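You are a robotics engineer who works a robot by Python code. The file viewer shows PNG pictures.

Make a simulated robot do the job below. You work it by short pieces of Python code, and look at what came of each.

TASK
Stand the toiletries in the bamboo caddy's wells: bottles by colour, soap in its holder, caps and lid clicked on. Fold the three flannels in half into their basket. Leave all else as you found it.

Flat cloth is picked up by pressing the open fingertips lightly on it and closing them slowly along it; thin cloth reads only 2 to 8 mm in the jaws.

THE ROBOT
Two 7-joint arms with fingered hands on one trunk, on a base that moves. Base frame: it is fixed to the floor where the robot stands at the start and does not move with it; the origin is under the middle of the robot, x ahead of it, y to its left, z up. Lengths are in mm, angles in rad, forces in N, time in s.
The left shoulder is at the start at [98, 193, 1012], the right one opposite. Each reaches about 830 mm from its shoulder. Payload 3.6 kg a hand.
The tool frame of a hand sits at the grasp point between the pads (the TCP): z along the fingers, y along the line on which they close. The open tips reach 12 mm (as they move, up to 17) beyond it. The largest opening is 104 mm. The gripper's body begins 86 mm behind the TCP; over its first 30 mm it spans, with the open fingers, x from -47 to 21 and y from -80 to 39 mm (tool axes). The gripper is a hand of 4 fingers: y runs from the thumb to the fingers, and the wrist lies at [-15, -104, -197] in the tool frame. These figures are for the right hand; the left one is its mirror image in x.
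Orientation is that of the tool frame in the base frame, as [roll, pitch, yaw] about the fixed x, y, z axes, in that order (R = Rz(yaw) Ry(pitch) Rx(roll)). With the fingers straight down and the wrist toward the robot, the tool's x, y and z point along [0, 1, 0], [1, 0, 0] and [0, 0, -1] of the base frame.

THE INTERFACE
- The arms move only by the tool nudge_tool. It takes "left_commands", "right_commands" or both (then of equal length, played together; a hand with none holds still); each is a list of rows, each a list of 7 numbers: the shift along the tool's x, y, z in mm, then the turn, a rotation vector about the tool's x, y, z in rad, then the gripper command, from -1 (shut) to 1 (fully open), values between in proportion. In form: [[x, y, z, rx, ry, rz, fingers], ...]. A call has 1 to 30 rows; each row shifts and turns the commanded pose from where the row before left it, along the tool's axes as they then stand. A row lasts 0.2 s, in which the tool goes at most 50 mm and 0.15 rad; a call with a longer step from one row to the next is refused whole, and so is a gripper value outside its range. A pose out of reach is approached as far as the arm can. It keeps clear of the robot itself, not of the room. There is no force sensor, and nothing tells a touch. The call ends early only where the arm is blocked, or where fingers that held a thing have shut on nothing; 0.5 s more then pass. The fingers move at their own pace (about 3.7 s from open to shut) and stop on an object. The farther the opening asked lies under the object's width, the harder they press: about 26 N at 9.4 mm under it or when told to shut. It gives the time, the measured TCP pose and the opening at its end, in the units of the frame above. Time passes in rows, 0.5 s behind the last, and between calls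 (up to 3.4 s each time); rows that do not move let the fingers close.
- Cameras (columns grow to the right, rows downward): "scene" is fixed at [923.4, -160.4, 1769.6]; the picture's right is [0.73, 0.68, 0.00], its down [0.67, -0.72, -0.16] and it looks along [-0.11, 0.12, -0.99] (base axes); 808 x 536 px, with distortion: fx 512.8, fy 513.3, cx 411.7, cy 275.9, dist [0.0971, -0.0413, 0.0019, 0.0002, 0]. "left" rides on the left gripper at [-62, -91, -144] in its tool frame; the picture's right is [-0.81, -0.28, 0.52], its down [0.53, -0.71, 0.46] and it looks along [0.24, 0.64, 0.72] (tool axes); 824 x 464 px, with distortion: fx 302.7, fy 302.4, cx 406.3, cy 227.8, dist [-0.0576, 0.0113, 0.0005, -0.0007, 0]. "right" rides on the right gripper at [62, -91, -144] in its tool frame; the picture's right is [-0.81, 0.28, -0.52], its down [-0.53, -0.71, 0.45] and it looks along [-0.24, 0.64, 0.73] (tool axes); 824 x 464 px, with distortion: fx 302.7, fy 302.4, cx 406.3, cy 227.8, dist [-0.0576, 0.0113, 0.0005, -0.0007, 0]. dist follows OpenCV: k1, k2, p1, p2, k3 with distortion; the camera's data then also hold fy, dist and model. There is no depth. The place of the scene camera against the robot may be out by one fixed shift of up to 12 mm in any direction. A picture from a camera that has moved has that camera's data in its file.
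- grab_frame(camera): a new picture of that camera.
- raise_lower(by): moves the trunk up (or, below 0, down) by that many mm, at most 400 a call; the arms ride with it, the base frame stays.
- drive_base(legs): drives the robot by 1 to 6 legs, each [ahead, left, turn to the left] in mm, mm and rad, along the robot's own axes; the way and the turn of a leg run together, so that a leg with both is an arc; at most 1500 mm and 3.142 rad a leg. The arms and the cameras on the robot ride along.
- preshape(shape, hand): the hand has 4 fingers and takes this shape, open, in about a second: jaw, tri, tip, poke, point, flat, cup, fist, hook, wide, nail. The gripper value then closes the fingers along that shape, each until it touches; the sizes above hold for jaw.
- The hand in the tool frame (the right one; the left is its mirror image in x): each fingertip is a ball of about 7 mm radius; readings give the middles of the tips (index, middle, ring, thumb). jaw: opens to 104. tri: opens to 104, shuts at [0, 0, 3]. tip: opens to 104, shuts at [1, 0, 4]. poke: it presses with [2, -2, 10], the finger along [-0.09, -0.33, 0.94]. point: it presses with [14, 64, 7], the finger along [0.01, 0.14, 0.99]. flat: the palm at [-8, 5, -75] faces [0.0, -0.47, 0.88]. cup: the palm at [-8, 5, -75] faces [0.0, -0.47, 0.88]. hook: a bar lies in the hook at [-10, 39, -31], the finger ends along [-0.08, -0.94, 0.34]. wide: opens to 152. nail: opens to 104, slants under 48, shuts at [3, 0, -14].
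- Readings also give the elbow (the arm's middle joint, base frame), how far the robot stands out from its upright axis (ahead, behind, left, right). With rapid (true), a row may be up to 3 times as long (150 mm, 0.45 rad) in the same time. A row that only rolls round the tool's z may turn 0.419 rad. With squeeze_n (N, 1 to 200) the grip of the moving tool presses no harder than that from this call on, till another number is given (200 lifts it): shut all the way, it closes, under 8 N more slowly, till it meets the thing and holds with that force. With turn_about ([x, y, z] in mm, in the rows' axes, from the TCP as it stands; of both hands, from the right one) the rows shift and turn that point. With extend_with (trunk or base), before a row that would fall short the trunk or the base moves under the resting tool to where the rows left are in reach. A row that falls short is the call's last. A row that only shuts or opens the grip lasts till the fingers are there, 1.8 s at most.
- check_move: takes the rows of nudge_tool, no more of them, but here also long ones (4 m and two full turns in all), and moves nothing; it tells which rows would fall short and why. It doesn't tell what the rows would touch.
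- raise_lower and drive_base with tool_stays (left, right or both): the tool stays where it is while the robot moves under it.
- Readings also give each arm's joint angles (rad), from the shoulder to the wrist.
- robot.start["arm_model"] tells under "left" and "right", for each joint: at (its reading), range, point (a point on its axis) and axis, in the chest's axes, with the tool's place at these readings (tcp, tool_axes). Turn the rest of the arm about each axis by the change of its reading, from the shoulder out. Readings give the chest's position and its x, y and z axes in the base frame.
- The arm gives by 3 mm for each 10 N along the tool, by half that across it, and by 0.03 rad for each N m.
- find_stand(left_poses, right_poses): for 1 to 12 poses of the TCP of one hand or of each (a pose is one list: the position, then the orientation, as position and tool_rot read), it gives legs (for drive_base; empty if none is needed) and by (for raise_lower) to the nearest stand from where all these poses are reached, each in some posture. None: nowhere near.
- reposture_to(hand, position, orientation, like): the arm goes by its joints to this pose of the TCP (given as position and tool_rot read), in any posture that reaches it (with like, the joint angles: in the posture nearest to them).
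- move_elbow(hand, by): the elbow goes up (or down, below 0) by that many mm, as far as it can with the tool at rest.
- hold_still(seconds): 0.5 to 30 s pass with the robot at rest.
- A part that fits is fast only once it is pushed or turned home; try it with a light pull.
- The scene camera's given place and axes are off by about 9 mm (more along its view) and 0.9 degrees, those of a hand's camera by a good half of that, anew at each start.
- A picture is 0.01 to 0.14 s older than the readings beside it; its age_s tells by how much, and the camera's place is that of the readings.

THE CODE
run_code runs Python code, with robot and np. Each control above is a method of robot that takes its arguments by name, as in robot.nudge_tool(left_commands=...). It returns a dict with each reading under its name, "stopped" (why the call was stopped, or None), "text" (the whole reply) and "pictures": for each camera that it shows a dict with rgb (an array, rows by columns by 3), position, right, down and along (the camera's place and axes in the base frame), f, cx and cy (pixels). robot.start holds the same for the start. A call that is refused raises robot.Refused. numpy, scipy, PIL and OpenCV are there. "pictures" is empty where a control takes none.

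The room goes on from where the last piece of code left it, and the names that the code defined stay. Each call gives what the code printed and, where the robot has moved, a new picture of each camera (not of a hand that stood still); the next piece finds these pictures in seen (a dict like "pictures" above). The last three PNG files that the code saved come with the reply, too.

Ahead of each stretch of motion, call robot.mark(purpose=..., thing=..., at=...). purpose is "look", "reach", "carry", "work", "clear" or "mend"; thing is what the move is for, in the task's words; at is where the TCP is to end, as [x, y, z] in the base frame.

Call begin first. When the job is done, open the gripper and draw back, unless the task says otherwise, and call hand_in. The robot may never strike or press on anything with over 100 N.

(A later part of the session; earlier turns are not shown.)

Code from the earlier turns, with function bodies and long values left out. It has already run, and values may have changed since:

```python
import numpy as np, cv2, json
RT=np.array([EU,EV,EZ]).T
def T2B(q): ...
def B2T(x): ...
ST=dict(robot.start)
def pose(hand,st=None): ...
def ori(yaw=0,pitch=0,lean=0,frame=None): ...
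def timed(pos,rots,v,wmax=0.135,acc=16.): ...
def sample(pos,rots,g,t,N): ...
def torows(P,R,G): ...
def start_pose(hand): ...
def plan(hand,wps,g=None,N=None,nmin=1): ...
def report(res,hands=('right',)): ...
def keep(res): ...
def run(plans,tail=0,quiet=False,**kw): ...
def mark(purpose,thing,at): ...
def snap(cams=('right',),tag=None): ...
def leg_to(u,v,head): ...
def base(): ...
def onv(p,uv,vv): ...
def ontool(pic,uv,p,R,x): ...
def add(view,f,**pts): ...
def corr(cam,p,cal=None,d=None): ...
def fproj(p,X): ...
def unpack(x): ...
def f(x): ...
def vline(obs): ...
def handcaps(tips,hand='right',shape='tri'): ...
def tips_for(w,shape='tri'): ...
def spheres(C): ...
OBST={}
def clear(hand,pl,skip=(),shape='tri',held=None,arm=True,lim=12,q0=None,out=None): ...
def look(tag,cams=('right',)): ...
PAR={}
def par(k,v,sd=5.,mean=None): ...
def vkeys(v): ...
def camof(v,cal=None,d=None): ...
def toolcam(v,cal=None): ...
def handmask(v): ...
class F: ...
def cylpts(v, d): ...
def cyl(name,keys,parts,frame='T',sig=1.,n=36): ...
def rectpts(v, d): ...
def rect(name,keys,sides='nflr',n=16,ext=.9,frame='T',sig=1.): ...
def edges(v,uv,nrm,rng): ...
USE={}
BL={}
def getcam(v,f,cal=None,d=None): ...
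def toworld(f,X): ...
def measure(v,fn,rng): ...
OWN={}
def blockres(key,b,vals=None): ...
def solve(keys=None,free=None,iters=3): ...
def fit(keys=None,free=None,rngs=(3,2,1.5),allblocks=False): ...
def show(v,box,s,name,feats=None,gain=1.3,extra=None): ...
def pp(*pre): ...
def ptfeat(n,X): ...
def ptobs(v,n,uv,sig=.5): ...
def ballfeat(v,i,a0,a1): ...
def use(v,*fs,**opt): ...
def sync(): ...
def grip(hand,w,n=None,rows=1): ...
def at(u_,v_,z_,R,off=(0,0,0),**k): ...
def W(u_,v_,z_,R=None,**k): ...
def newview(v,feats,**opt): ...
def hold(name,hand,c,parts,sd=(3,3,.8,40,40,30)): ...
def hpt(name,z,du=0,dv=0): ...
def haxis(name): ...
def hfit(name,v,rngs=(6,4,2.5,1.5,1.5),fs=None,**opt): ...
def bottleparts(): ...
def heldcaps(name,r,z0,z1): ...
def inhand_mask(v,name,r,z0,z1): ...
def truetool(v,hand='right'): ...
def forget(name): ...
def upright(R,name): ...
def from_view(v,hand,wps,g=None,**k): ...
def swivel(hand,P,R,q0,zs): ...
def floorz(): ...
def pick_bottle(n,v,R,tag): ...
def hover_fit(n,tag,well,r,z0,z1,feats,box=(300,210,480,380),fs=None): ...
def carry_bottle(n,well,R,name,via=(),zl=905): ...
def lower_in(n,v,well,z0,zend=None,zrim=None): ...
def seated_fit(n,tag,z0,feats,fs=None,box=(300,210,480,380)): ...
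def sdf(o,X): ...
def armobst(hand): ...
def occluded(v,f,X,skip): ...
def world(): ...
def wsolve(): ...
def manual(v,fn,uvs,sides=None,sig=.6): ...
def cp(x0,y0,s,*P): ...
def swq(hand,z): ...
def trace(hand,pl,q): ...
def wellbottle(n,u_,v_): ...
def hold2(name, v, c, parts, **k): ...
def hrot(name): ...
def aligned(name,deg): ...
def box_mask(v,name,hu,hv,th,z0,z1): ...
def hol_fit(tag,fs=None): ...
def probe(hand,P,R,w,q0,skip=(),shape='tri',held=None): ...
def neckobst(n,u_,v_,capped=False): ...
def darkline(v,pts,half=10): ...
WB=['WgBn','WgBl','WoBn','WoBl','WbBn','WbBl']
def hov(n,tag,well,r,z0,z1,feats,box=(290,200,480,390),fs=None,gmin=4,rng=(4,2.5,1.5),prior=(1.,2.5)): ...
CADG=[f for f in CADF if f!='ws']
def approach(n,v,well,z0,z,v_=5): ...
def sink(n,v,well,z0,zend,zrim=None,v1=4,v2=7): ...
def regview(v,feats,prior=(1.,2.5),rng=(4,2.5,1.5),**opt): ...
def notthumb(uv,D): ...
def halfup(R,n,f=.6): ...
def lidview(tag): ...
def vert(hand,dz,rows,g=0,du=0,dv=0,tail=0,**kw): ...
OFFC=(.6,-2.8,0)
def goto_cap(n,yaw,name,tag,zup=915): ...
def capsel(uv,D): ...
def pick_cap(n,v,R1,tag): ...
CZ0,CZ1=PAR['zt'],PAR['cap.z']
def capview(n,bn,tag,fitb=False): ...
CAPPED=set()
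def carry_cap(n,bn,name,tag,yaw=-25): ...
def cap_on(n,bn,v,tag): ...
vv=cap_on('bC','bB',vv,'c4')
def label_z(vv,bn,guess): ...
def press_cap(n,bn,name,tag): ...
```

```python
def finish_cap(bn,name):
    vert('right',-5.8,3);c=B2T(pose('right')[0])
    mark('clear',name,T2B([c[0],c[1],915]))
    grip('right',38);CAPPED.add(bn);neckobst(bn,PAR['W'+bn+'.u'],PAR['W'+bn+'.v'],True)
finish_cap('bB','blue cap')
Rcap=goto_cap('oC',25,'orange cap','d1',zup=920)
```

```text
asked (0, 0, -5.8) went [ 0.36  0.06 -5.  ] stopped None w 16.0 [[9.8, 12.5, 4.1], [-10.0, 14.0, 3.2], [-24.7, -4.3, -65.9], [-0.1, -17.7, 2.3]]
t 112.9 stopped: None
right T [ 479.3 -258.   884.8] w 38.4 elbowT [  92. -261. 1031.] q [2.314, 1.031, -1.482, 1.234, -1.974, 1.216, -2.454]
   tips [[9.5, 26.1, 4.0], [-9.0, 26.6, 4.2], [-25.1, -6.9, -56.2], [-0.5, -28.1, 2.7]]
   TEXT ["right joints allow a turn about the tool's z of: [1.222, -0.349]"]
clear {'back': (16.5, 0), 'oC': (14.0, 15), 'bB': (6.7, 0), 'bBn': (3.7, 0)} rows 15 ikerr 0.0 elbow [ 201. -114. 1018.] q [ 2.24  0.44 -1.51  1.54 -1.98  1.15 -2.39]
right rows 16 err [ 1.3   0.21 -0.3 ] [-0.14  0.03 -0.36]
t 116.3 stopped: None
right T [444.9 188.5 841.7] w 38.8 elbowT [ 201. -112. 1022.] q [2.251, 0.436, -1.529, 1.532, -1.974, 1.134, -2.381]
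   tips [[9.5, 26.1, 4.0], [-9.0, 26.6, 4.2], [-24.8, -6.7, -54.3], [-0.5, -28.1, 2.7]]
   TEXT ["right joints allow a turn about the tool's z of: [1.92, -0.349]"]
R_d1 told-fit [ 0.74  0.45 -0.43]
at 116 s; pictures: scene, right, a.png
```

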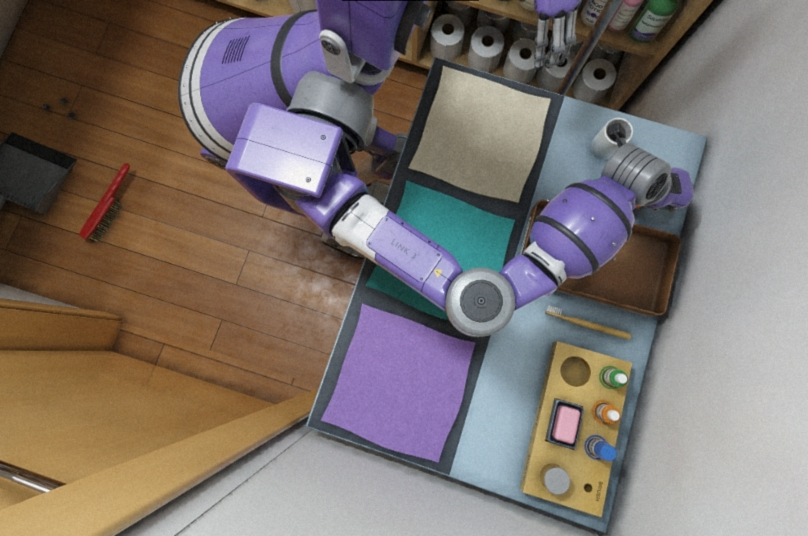

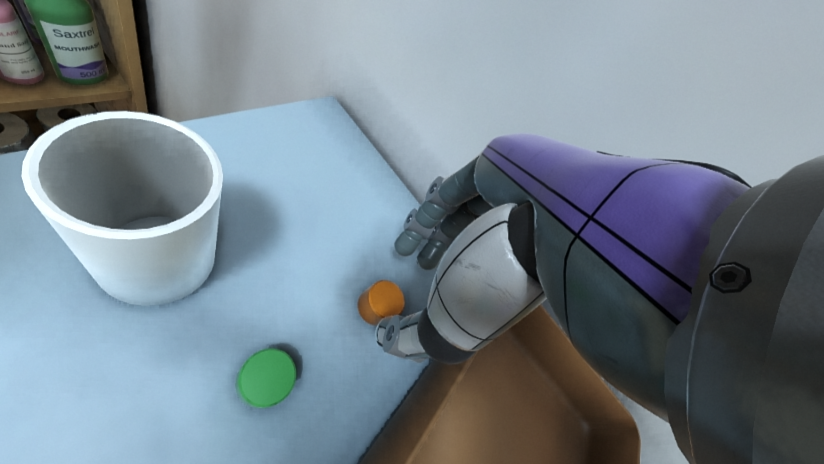

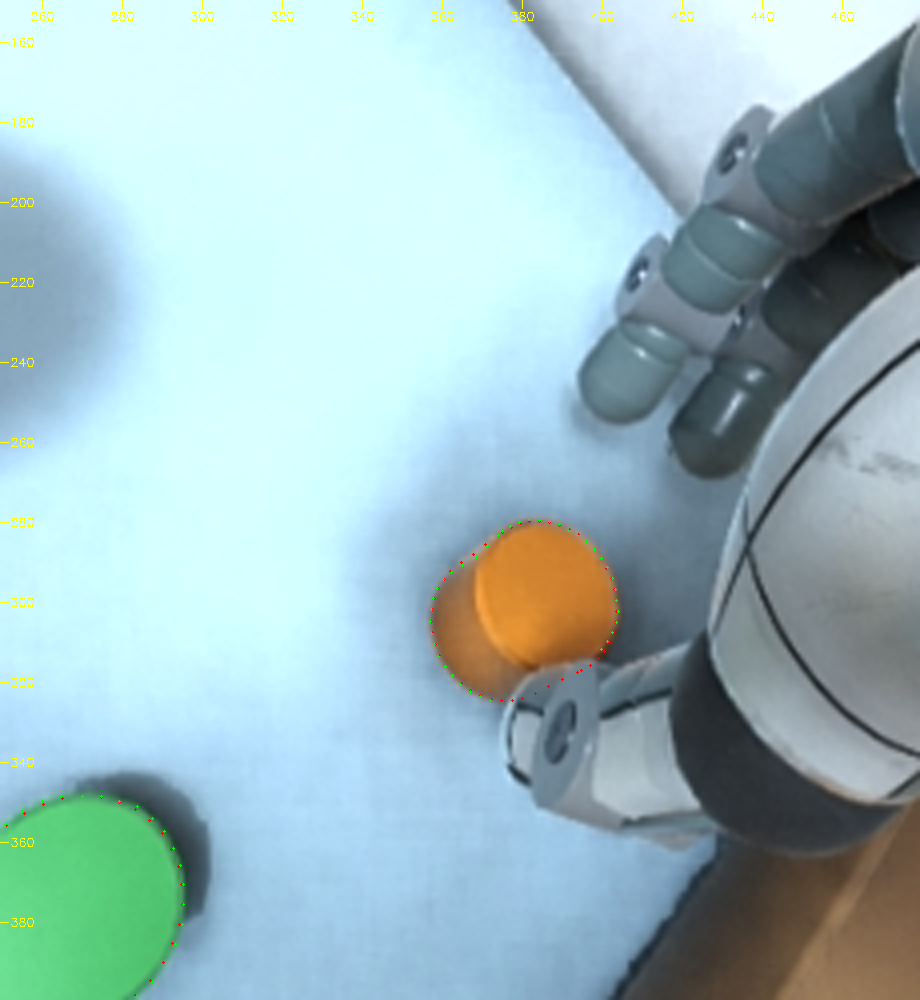

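```python
for k,x in zip(('u','v','hu','hv','th','z'),(398,63,134,76,1.8,850)): par('bas.'+k,x,5 if k!='th' else 2)
rect('bas',['bas.u','bas.v','bas.hu','bas.hv','bas.th','bas.z'],n=16,ext=.8);OWN['bas']=('basket',)
for k,x in zip(('iu','iv','zf'),(128,71,808)): par('bas.'+k,x,4)
show('R3',(190,70,450,350),4,'a.png',['bas']);show('S0',(505,190,695,325),6,'b.png',['bas']);show('R_b2',(0,0,340,370),3,'c.png',['bas'])
```

```text
at 116 s; pictures: a.png, b.png, c.png
```

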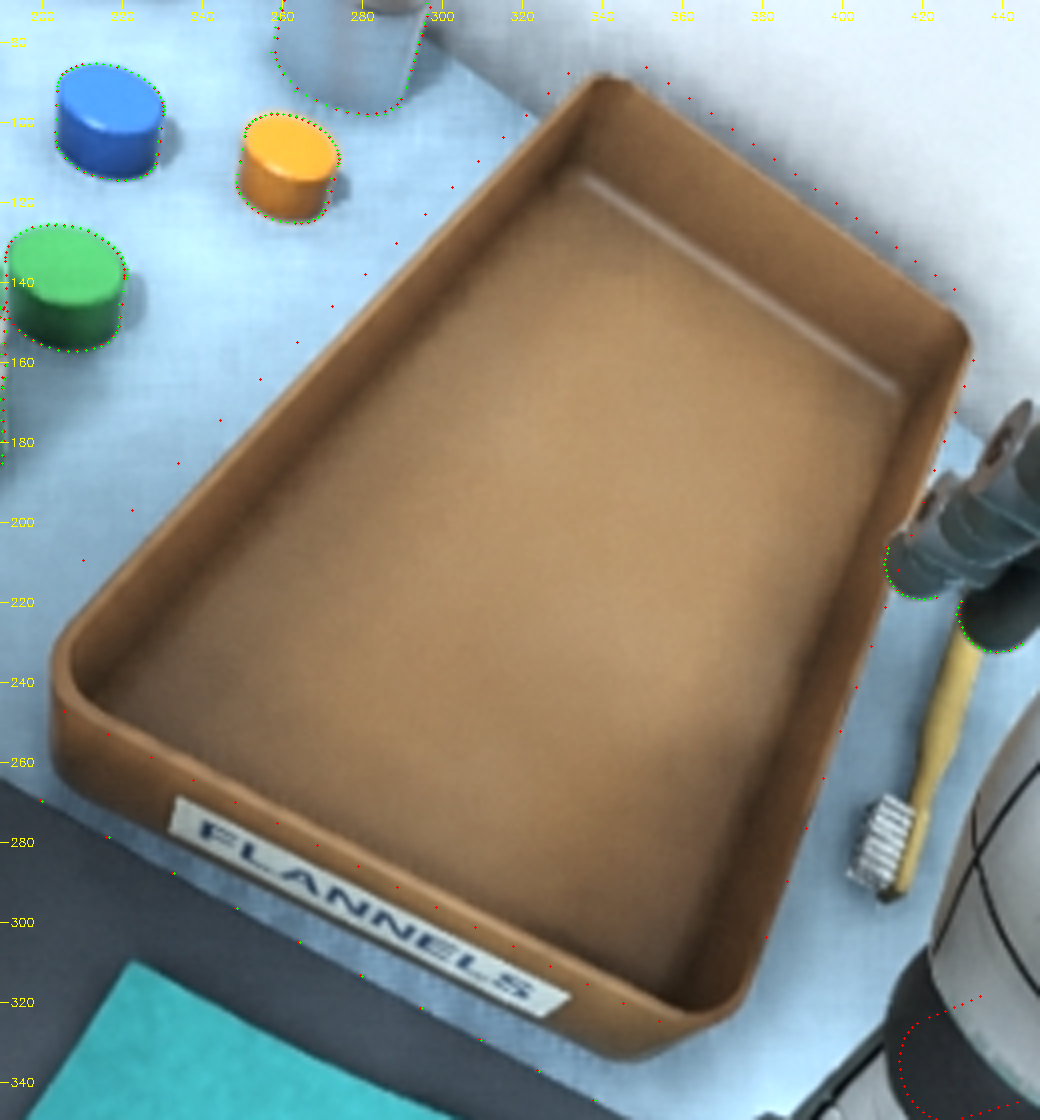

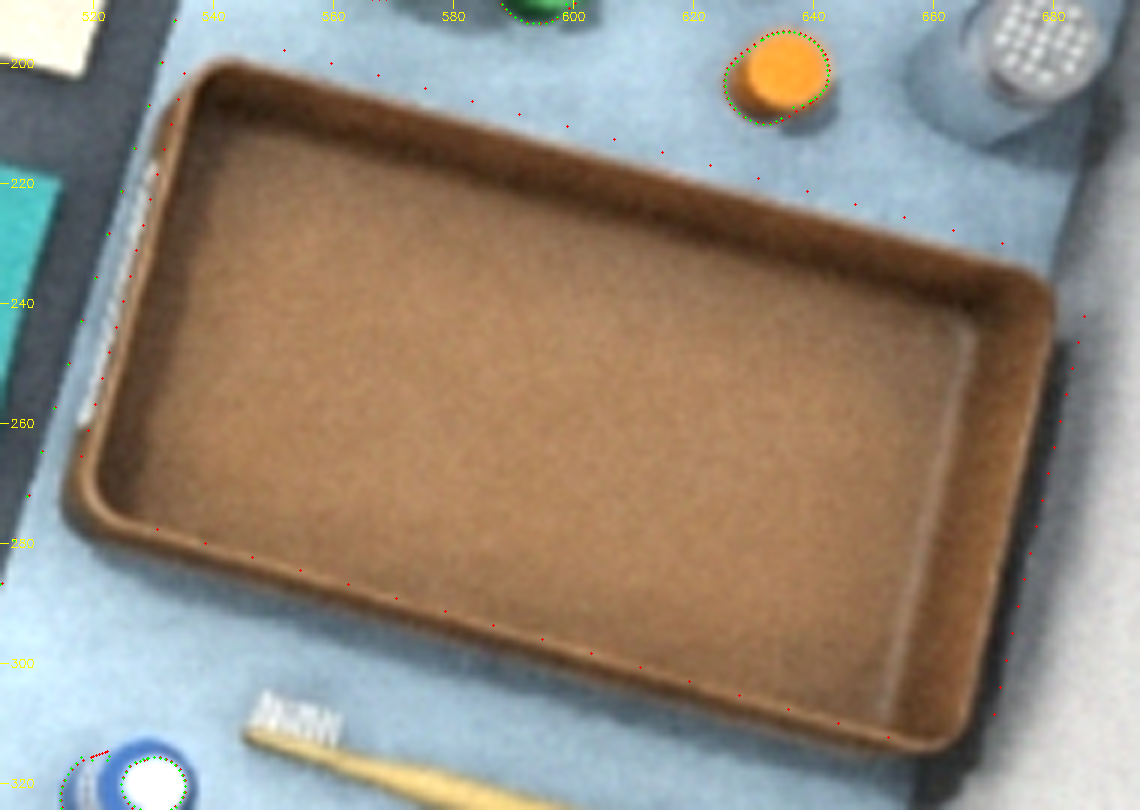

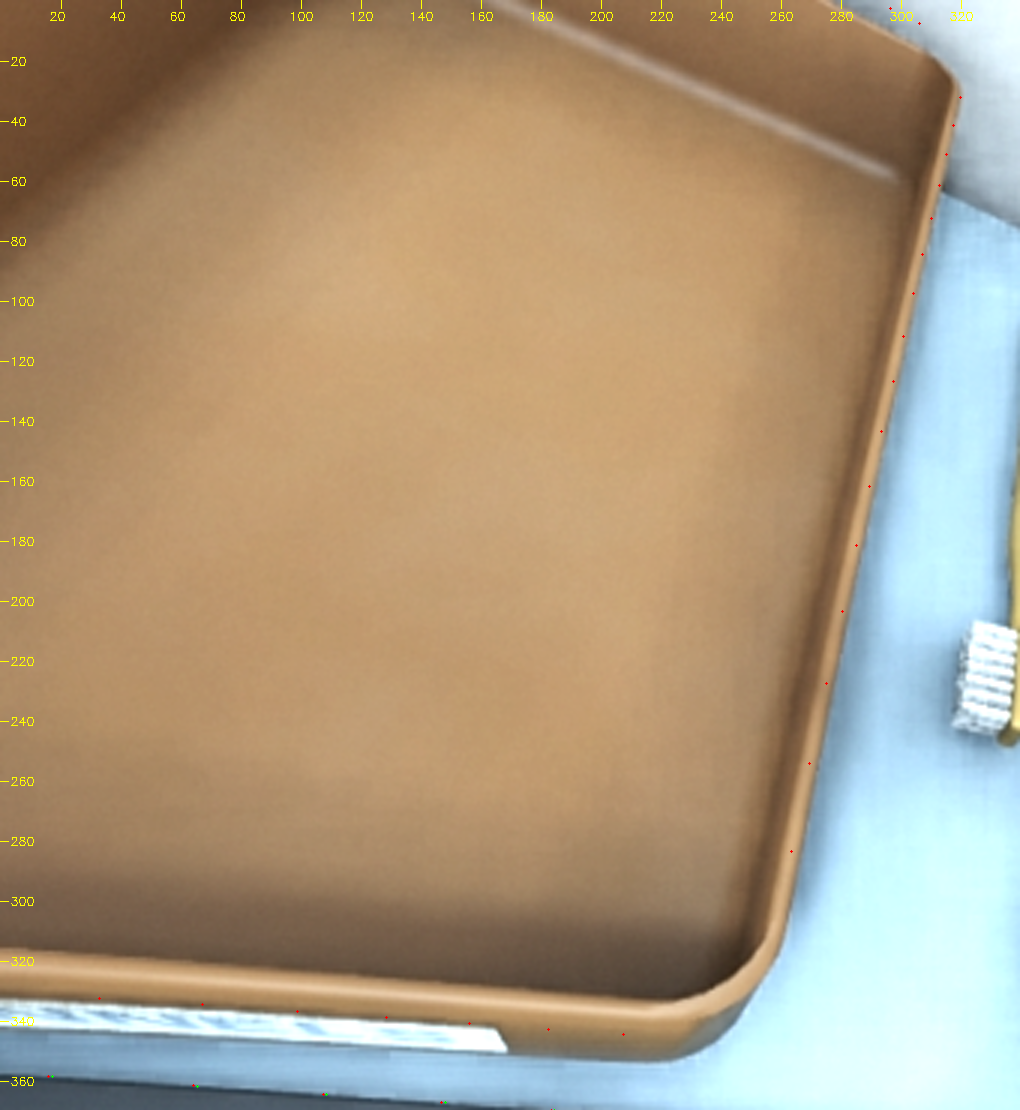

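```python
par('bas.z',846,4);par('bas.hv',73,4);par('bas.v',60,4)
for it in range(3):
    manual('R3','bas',cp(190,70,4,(560,104),(320,350),(100,590),(680,120),(900,282),(960,380),(830,740),(775,915),(120,745),(400,885),(640,1005)),'lllffrrrnnn')
    manual('S0','bas',cp(505,190,6,(300,74),(640,160),(960,252),(1048,350),(985,660),(170,545),(500,637),(860,740),(168,140),(95,420)),'lllffrrrnn')
    manual('R_b2','bas',cp(0,0,3,(850,18),(945,170),(870,490),(800,830),(100,985),(560,1013)),'frrrnn')
    manual('R2','bas',cp(130,0,4,(1030,185),(870,358),(1120,184),(1290,318),(1300,440),(1240,630),(900,445),(1160,650)),'llffrrnn')
    solve({k for k in BL if k[1]=='bas'},lambda k:k.startswith('bas.'))
pp('bas.')
OBST['basket']=('box',PAR['bas.u'],PAR['bas.v'],PAR['bas.hu'],PAR['bas.hv'],PAR['bas.th'],803,PAR['bas.z']+.5)
print(probe('right',at(PAR['oC.u'],PAR['oC.v'],816,Rcap,OFFC)['p'],Rcap,38,np.array(ST['right_joint angles']),('oC','table')))
OFFC=(.5,-1.8,0)
pick_cap('oC','R_d1',Rcap,'d2')
assert 14<ST['right_grip_width']<20
vv=carry_cap('oC','oB','orange cap','d3')
```

```text
bas.u=397.19±0.49  bas.v=60.84±0.20  bas.hu=130.87±0.40  bas.hv=74.66±0.21  bas.th=2.11±0.12  bas.z=844.17±0.58  bas.iu=128.00±0.00  bas.iv=71.00±0.00  bas.zf=808.00±0.00
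({}, np.float64(0.0), array([ 2.21,  0.44, -1.55,  1.54, -2.02,  1.09, -2.36]))
t 119.1 stopped: None
right T [443.4 188.2 816.3] w 17.7 elbowT [ 201. -114. 1009.] q [2.208, 0.443, -1.548, 1.545, -2.018, 1.096, -2.368]
   tips [[8.2, 14.2, 4.1], [-8.8, 15.8, 3.7], [-25.3, -6.9, -59.7], [-0.1, -16.2, 1.3]]
   TEXT ["right joints allow a turn about the tool's z of: [1.92, -0.349]"]
R_d2 told-fit [ 0.2   0.05 -0.58]
h_oC.x=1.92±0.48  h_oC.y=0.13±0.14  h_oC.z=0.27±0.59  h_oC.a=-17.39±17.29  h_oC.b=15.29±16.14  h_oC.c=0.07±29.99
[-0.23 -0.71 13.73] [   6.61   20.26 -999.77]
clear {'back': (24.1, 15), 'oBn': (4.8, 15)} rows 15 ikerr 0.0 elbow [ 102. -251. 1044.] q [ 2.37  0.98 -1.51  1.37 -2.01  1.32 -2.29]
right rows 16 err [ 0.58 -0.84 -2.7 ] [0.17 0.14 0.02]
t 122.5 stopped: None
right T [ 476.7 -198.5  902.8] w 16.8 elbowT [ 103. -251. 1043.] q [2.384, 0.984, -1.529, 1.37, -2.0, 1.314, -2.286]
   tips [[8.5, 14.4, 4.2], [-8.8, 15.8, 3.7], [-25.6, -4.1, -65.7], [-0.1, -16.2, 1.3]]
   TEXT ["right joints allow a turn about the tool's z of: [1.396, -0.524]"]
h_oC.x=1.48±0.46  h_oC.y=0.58±0.13  h_oC.z=0.36±0.60  h_oC.a=-10.53±16.47  h_oC.b=-3.81±19.47  h_oC.c=0.18±30.00
R_d3 told-fit [ 0.01 -0.28 -0.2 ]
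cap bottom [ 476.22 -197.52  889.35] axis [ -3.02   4.05 999.99] bottle 475.49 -197.56 in this view 475.31 -197.89
at 123 s; pictures: scene, right, a.png
```

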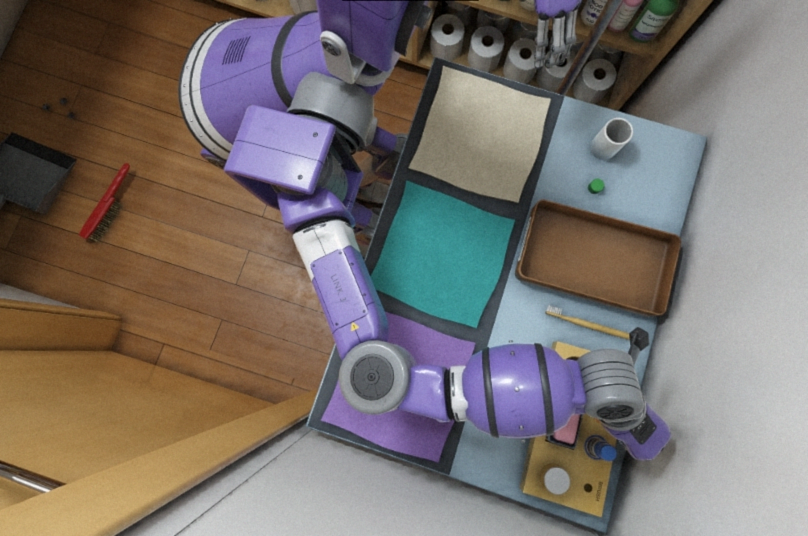

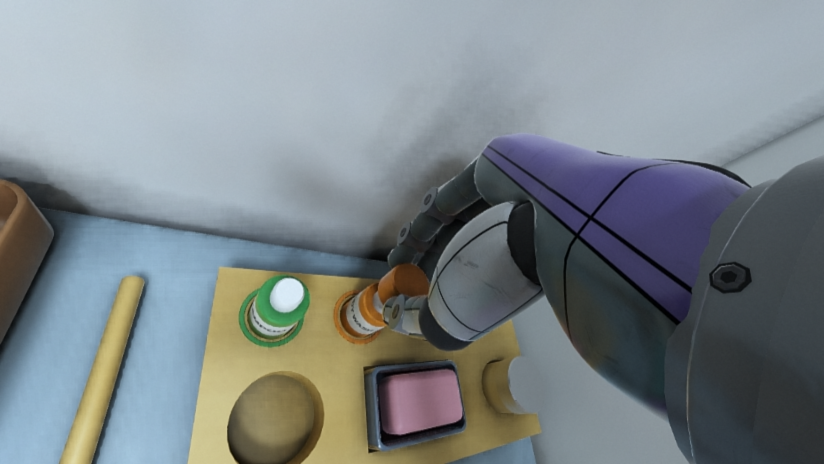

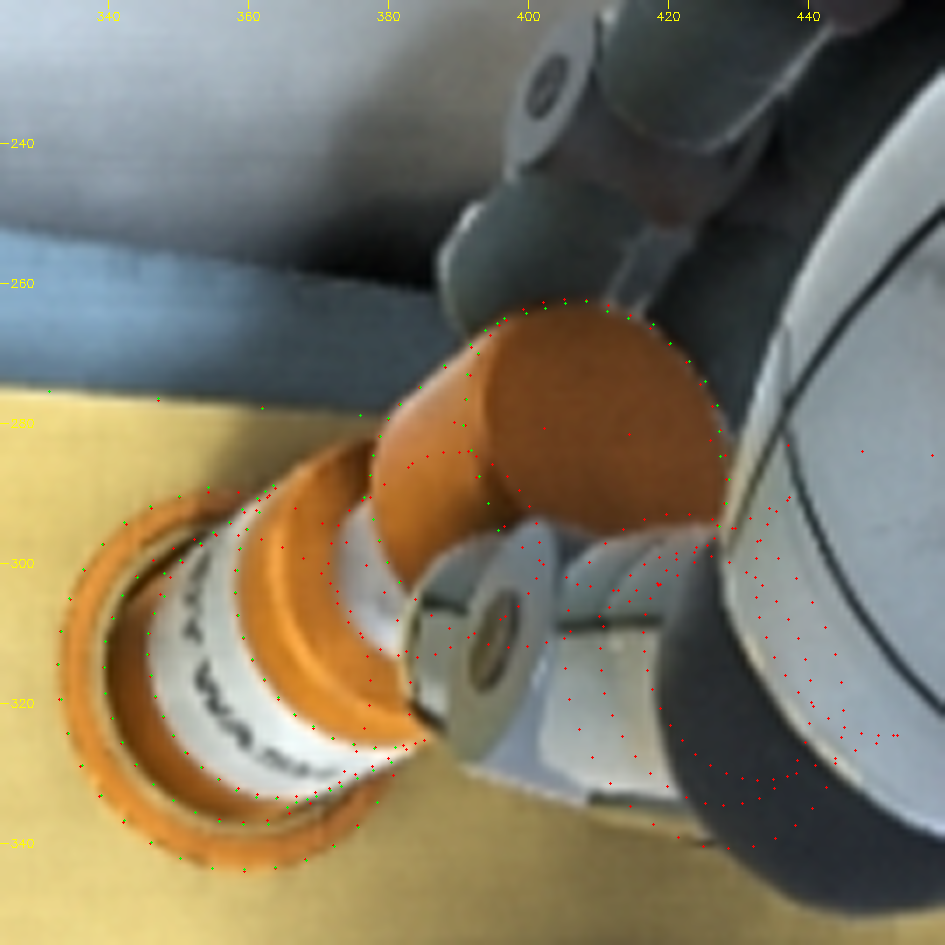

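```python
import inspect
print(vv, pose('right'))
```

```text
R_d3 (array([1221.4,  -11.2,  902.8]), array([[ 0.  ,  1.  ,  0.01],
       [ 1.  , -0.  ,  0.  ],
       [ 0.  ,  0.01, -1.  ]]))
at 123 s; pictures: none, as the robot has not moved
```

```python
vv=cap_on('oC','oB',vv,'d4')
```

```text
right rows 4 err [0.56 0.41 0.49] [-0.32 -0.37  0.1 ]
t 123.8 stopped: None
right T [ 476.5 -197.9  891.1] w 16.8 elbowT [ 101. -253. 1039.] q [2.363, 0.991, -1.534, 1.386, -2.014, 1.295, -2.269]
   tips [[8.5, 14.4, 4.2], [-8.8, 15.8, 3.7], [-25.6, -4.1, -65.7], [-0.1, -16.2, 1.3]]
   TEXT ["right joints allow a turn about the tool's z of: [1.396, -0.524]"]
h_oC.x=1.48±0.47  h_oC.y=0.58±0.13  h_oC.z=0.42±0.60  h_oC.a=-16.62±16.58  h_oC.b=-0.88±20.04  h_oC.c=0.11±30.00
R_d4 told-fit [ 0.02 -0.39 -0.35]
cap bottom [ 476.02 -196.83  877.85] axis [  1.9    7.26 999.97] bottle 475.49 -197.56 in this view 475.52 -197.58
at 124 s; pictures: scene, right, a.png
```

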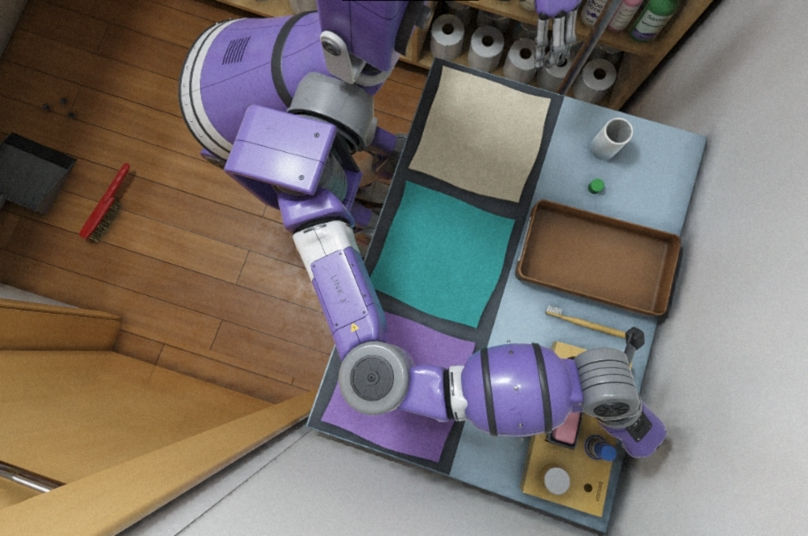

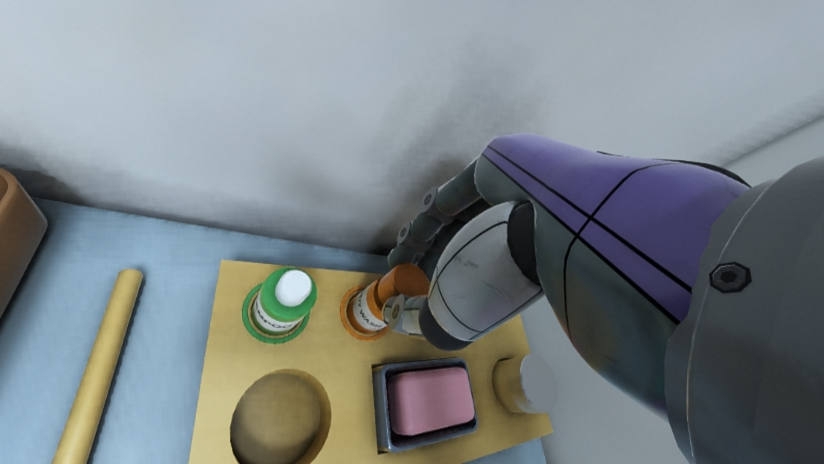

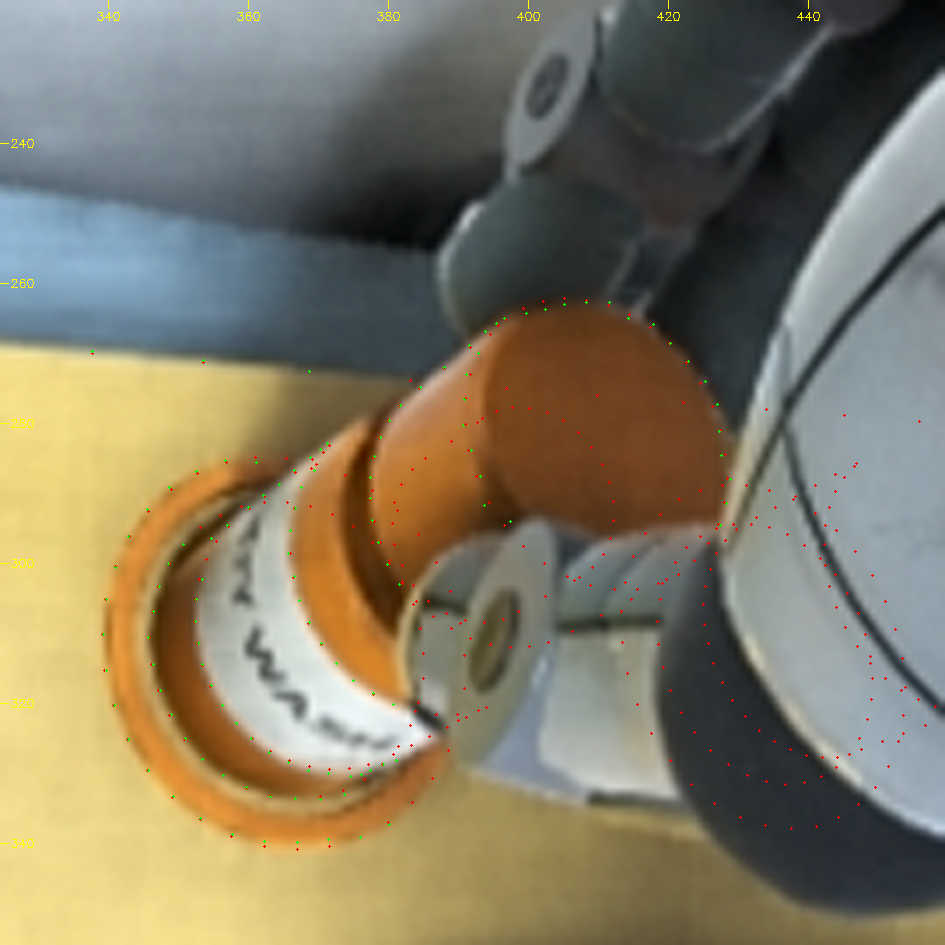

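```python
press_cap('oC','oB','orange cap','d5')
```

```text
asked (0, 0, -11.3) went [ 0.26  0.32 -6.5 ] stopped None w 17.3 [[8.5, 13.4, 4.2], [-9.0, 15.4, 2.5], [-25.6, -4.1, -65.7], [-0.3, -16.4, 3.3]]
h_oC.x=2.27±0.50  h_oC.y=0.18±0.14  h_oC.z=0.09±0.60  h_oC.a=-25.16±17.59  h_oC.b=-1.19±19.23  h_oC.c=-0.06±30.00
R_d5p told-fit [-0.17 -0.33 -0.83]
cap bottom [ 476.7  -197.47  871.51] axis [  2.05  12.24 999.92] bottle 475.49 -197.56 in this view 475.49 -197.56
asked (0, 0, 11.5) went [-0.79 -0.52  6.1 ] stopped None w 17.0 [[9.0, 14.3, 2.3], [-9.0, 15.4, 2.5], [-25.6, -4.1, -65.7], [0.2, -17.3, 3.8]]
h_oC.x=1.73±0.48  h_oC.y=0.24±0.13  h_oC.z=0.12±0.59  h_oC.a=-13.87±15.51  h_oC.b=-6.41±18.66  h_oC.c=-0.08±30.00
R_d5q told-fit [-0.06 -0.1   0.05]
cap bottom [ 475.52 -197.74  876.75] axis [ -3.68   9.82 999.95] bottle 475.49 -197.56 in this view 475.49 -197.56
label edges risen by (points, lower, upper): [(28, np.float64(3.5), np.float64(-4.1)), (26, np.float64(3.8), np.float64(4.8))]
at 126 s; pictures: scene, b.png, a.png
```

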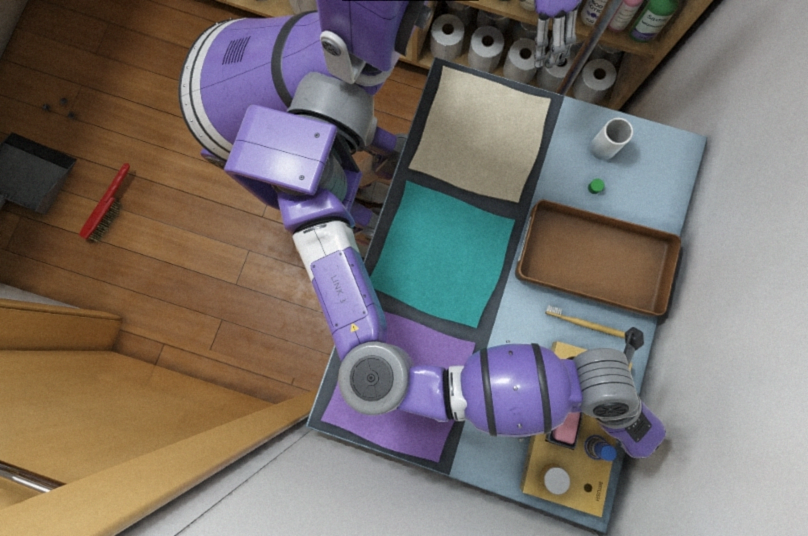

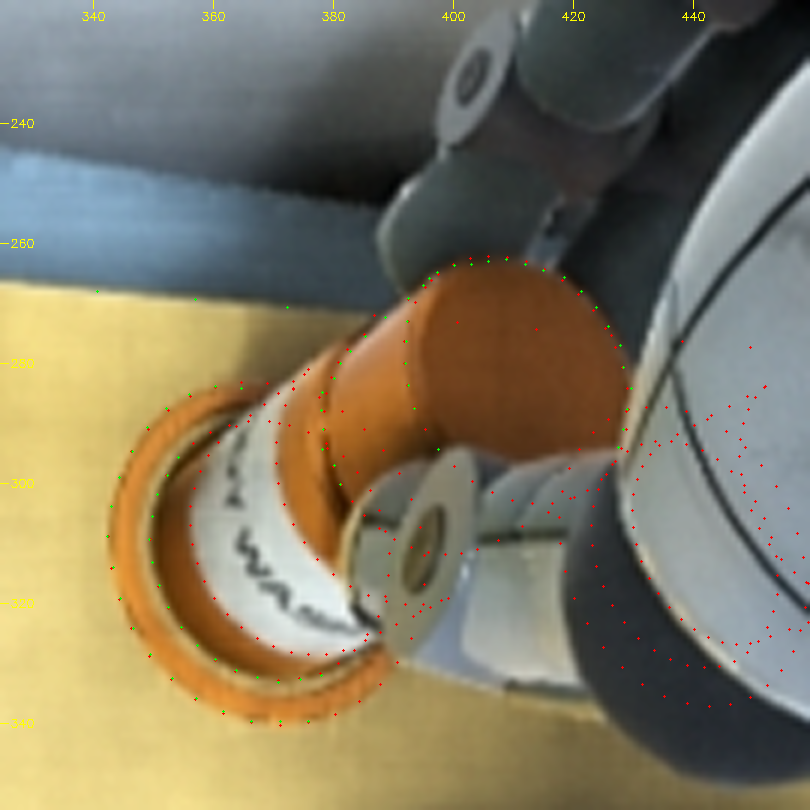

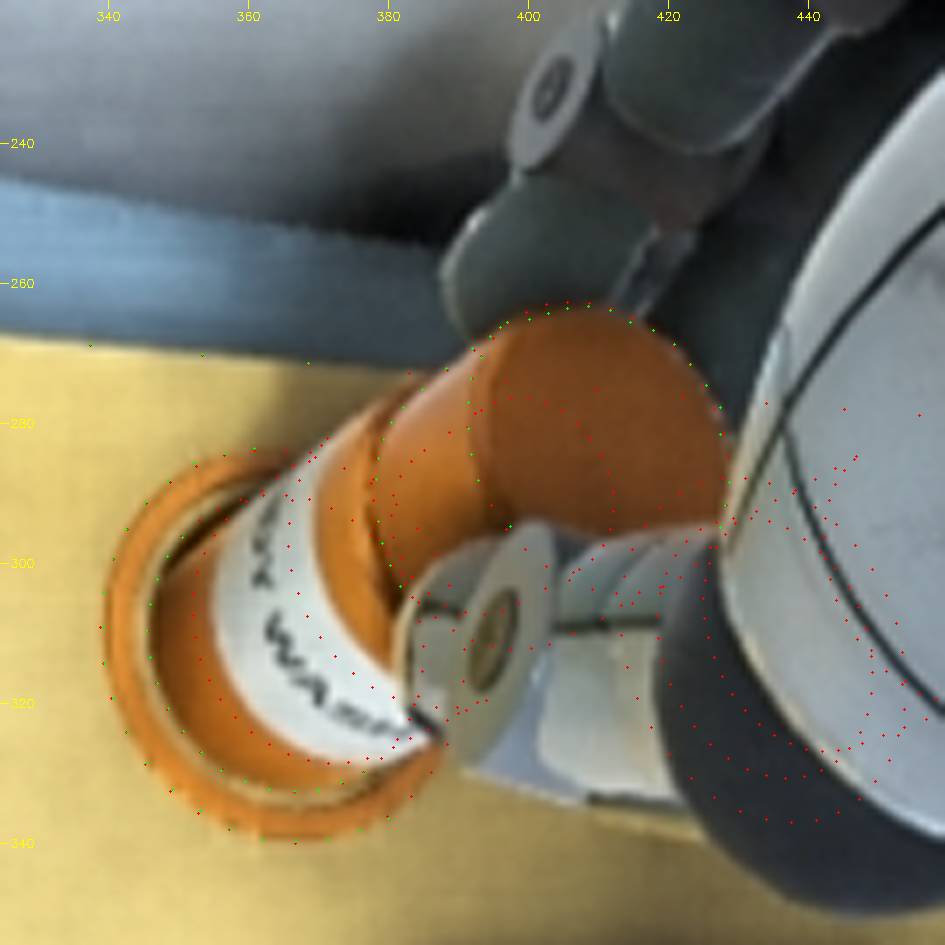

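```python
finish_cap('oB','orange cap')
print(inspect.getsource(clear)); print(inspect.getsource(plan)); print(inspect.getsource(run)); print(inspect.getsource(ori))
print({k:v for k,v in OBST.items() if k!='lefthand'}.keys())
R1=ori(20);p,R=pose('right');c=B2T(p);u_,v_=PAR['gC.u'],PAR['gC.v']
pl=plan('right',[W(c[0]-2,c[1],920,R,v=28,b=25),at(u_+3,v_-25,905,R1,OFFC,b=35,g=38),at(u_,v_,842,R1,OFFC,v=25,g=38)])
q=clear('right',pl,lim=25)
```

```text
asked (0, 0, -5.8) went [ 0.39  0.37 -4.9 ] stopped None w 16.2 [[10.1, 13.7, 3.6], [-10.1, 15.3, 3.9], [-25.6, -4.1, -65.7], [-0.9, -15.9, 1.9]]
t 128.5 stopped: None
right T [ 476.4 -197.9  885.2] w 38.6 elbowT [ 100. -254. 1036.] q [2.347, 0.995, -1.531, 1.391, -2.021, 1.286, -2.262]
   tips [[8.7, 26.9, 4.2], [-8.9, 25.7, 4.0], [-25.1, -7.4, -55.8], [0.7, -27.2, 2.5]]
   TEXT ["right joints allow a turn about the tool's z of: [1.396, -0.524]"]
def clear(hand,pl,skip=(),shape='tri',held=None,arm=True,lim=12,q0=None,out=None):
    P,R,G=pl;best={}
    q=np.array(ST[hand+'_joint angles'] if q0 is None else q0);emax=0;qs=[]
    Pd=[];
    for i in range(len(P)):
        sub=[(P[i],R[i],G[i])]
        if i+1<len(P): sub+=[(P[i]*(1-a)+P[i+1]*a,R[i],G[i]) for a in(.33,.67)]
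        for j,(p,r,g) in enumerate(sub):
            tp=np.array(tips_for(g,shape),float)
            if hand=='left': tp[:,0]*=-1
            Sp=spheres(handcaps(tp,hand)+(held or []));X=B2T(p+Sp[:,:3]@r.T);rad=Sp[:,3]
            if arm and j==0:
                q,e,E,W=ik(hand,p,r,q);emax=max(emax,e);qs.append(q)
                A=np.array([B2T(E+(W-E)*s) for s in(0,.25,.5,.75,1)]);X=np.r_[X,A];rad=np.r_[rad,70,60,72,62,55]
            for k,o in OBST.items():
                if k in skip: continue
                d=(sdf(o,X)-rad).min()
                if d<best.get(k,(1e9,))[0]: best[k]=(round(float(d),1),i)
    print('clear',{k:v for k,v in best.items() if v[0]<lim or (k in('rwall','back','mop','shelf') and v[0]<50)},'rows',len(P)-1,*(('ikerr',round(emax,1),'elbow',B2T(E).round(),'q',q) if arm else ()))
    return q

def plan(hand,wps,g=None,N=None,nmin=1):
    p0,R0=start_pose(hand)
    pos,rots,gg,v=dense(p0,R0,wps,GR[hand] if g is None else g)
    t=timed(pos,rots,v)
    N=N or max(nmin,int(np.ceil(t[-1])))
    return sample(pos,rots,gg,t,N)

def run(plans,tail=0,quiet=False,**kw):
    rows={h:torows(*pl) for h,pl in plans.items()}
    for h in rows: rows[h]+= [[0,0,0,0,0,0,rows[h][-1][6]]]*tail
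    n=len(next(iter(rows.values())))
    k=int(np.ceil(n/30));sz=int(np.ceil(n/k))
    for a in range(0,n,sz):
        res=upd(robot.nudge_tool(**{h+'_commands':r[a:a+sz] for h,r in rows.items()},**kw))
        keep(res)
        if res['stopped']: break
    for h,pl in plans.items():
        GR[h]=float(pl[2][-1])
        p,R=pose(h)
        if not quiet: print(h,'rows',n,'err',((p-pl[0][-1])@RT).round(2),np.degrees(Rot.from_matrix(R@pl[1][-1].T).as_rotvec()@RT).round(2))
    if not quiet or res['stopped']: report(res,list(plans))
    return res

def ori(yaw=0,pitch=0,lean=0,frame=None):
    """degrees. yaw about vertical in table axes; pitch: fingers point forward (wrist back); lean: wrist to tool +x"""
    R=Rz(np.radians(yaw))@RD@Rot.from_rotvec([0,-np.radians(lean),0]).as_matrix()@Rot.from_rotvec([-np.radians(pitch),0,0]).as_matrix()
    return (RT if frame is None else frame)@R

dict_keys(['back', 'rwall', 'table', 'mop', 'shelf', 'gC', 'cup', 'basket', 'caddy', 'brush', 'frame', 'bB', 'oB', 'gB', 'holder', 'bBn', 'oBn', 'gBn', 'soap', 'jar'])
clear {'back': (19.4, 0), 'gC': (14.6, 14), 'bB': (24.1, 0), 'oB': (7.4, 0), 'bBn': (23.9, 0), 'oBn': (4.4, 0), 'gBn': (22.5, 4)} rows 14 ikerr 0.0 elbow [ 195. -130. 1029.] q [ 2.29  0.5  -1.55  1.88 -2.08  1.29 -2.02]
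at 128 s; pictures: scene, right
```

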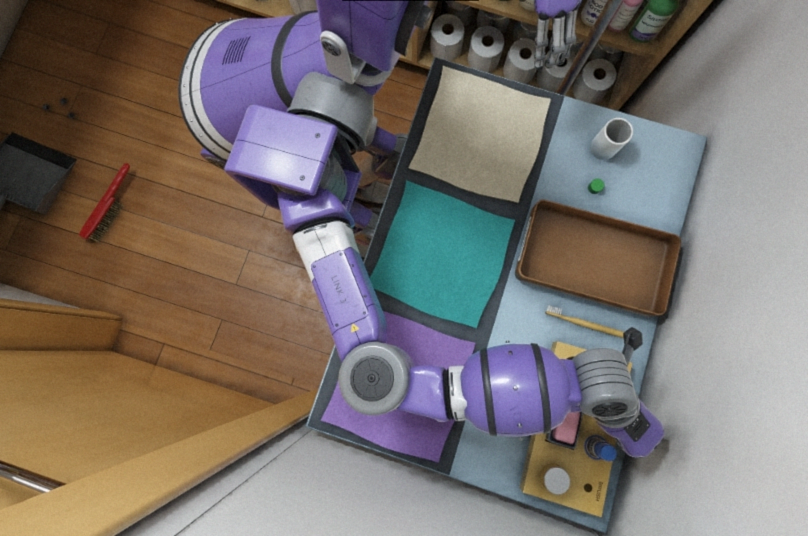

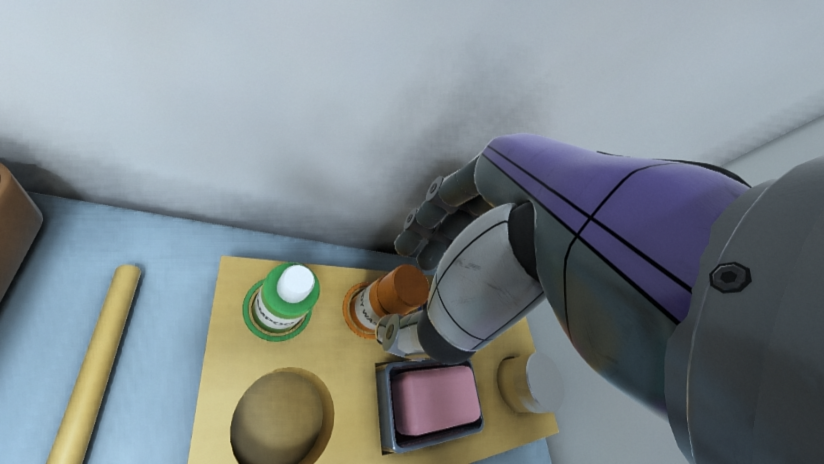

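```python
Rcap=goto_cap('gC',20,'green cap','e1',zup=920); pp('gC') if 'pp' in globals() else None
```

```text
clear {'back': (19.4, 0), 'gC': (14.6, 14), 'oB': (7.4, 0), 'oBn': (4.4, 0)} rows 14 ikerr 0.0 elbow [ 195. -130. 1029.] q [ 2.29  0.5  -1.55  1.88 -2.08  1.29 -2.02]
right rows 15 err [-1.35  0.42  1.7 ] [0.26 0.12 0.34]
t 131.7 stopped: None
right T [365.8 198.  843.7] w 38.8 elbowT [ 193. -131. 1033.] q [2.285, 0.501, -1.56, 1.883, -2.075, 1.274, -2.023]
   tips [[8.3, 26.0, 3.6], [-8.9, 25.7, 4.0], [-25.1, -7.4, -55.8], [0.7, -27.2, 2.5]]
   TEXT ["right joints allow a turn about the tool's z of: [2.443, -0.698]"]
R_e1 told-fit [-0.35  0.42 -0.17]
gC.u=365.33±0.45  gC.v=197.42±0.34
at 132 s; pictures: scene, right, a.png
```

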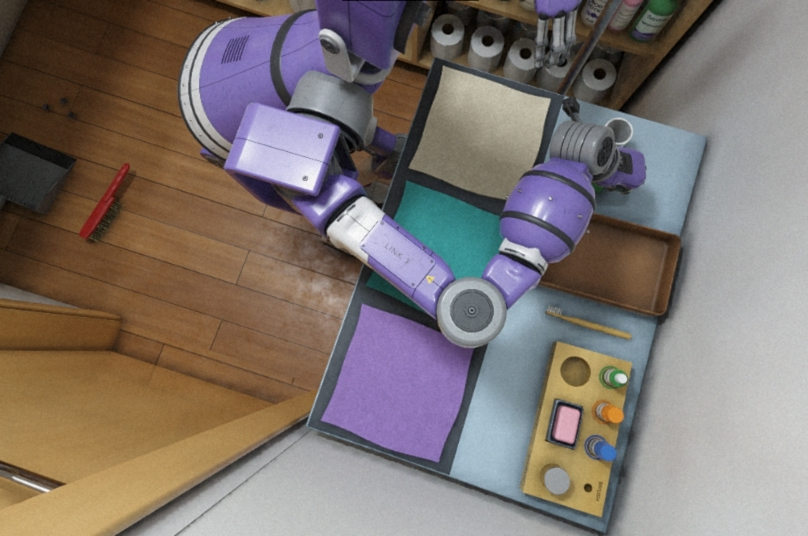

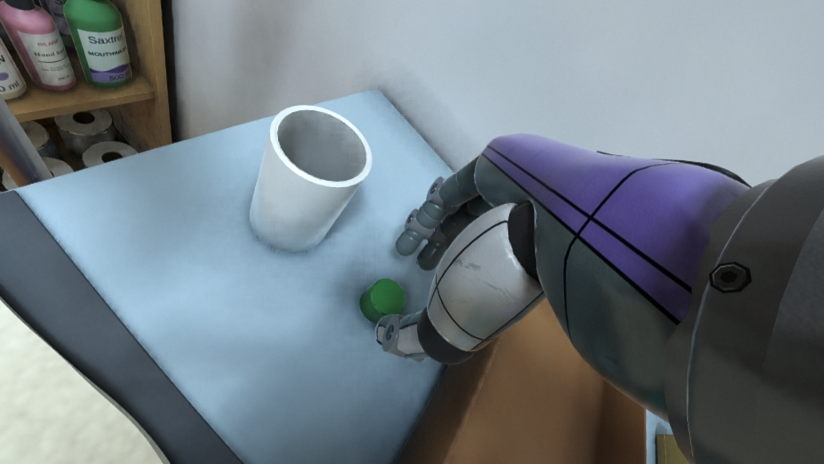

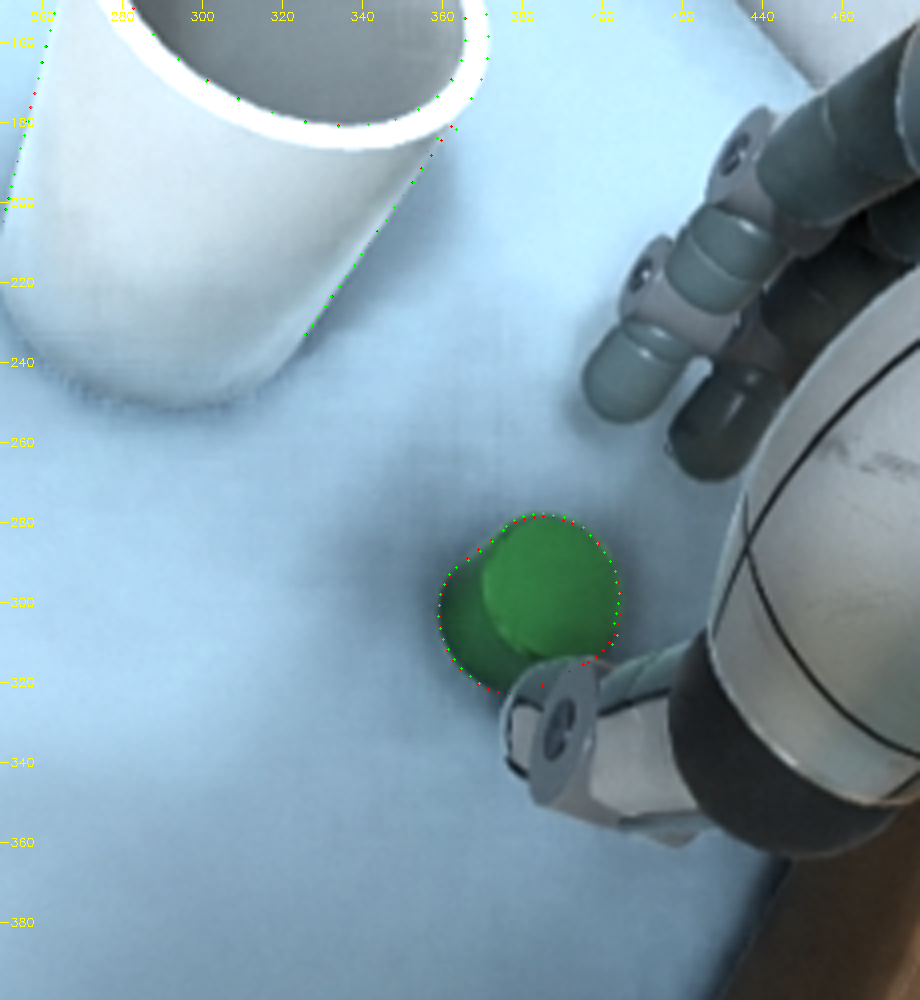

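```python
pick_cap('gC','R_e1',Rcap,'e2')
```

```text
t 134.7 stopped: None
right T [367.1 197.8 816.4] w 15.6 elbowT [ 195. -131. 1018.] q [2.236, 0.499, -1.592, 1.883, -2.142, 1.248, -1.991]
   tips [[9.3, 13.1, 3.7], [-9.5, 15.6, 3.9], [-24.8, -7.0, -60.6], [0.3, -16.3, 2.3]]
   TEXT ["right joints allow a turn about the tool's z of: [2.618, -0.698]"]
R_e2 told-fit [-0.37  0.28 -0.25]
h_gC.x=1.61±0.49  h_gC.y=0.34±0.16  h_gC.z=0.50±0.60  h_gC.a=-7.74±18.13  h_gC.b=5.71±18.25  h_gC.c=0.46±30.00
[ 0.32 -0.44 13.28] [   9.72    8.6  -999.92]
at 135 s; pictures: scene, right, a.png
```

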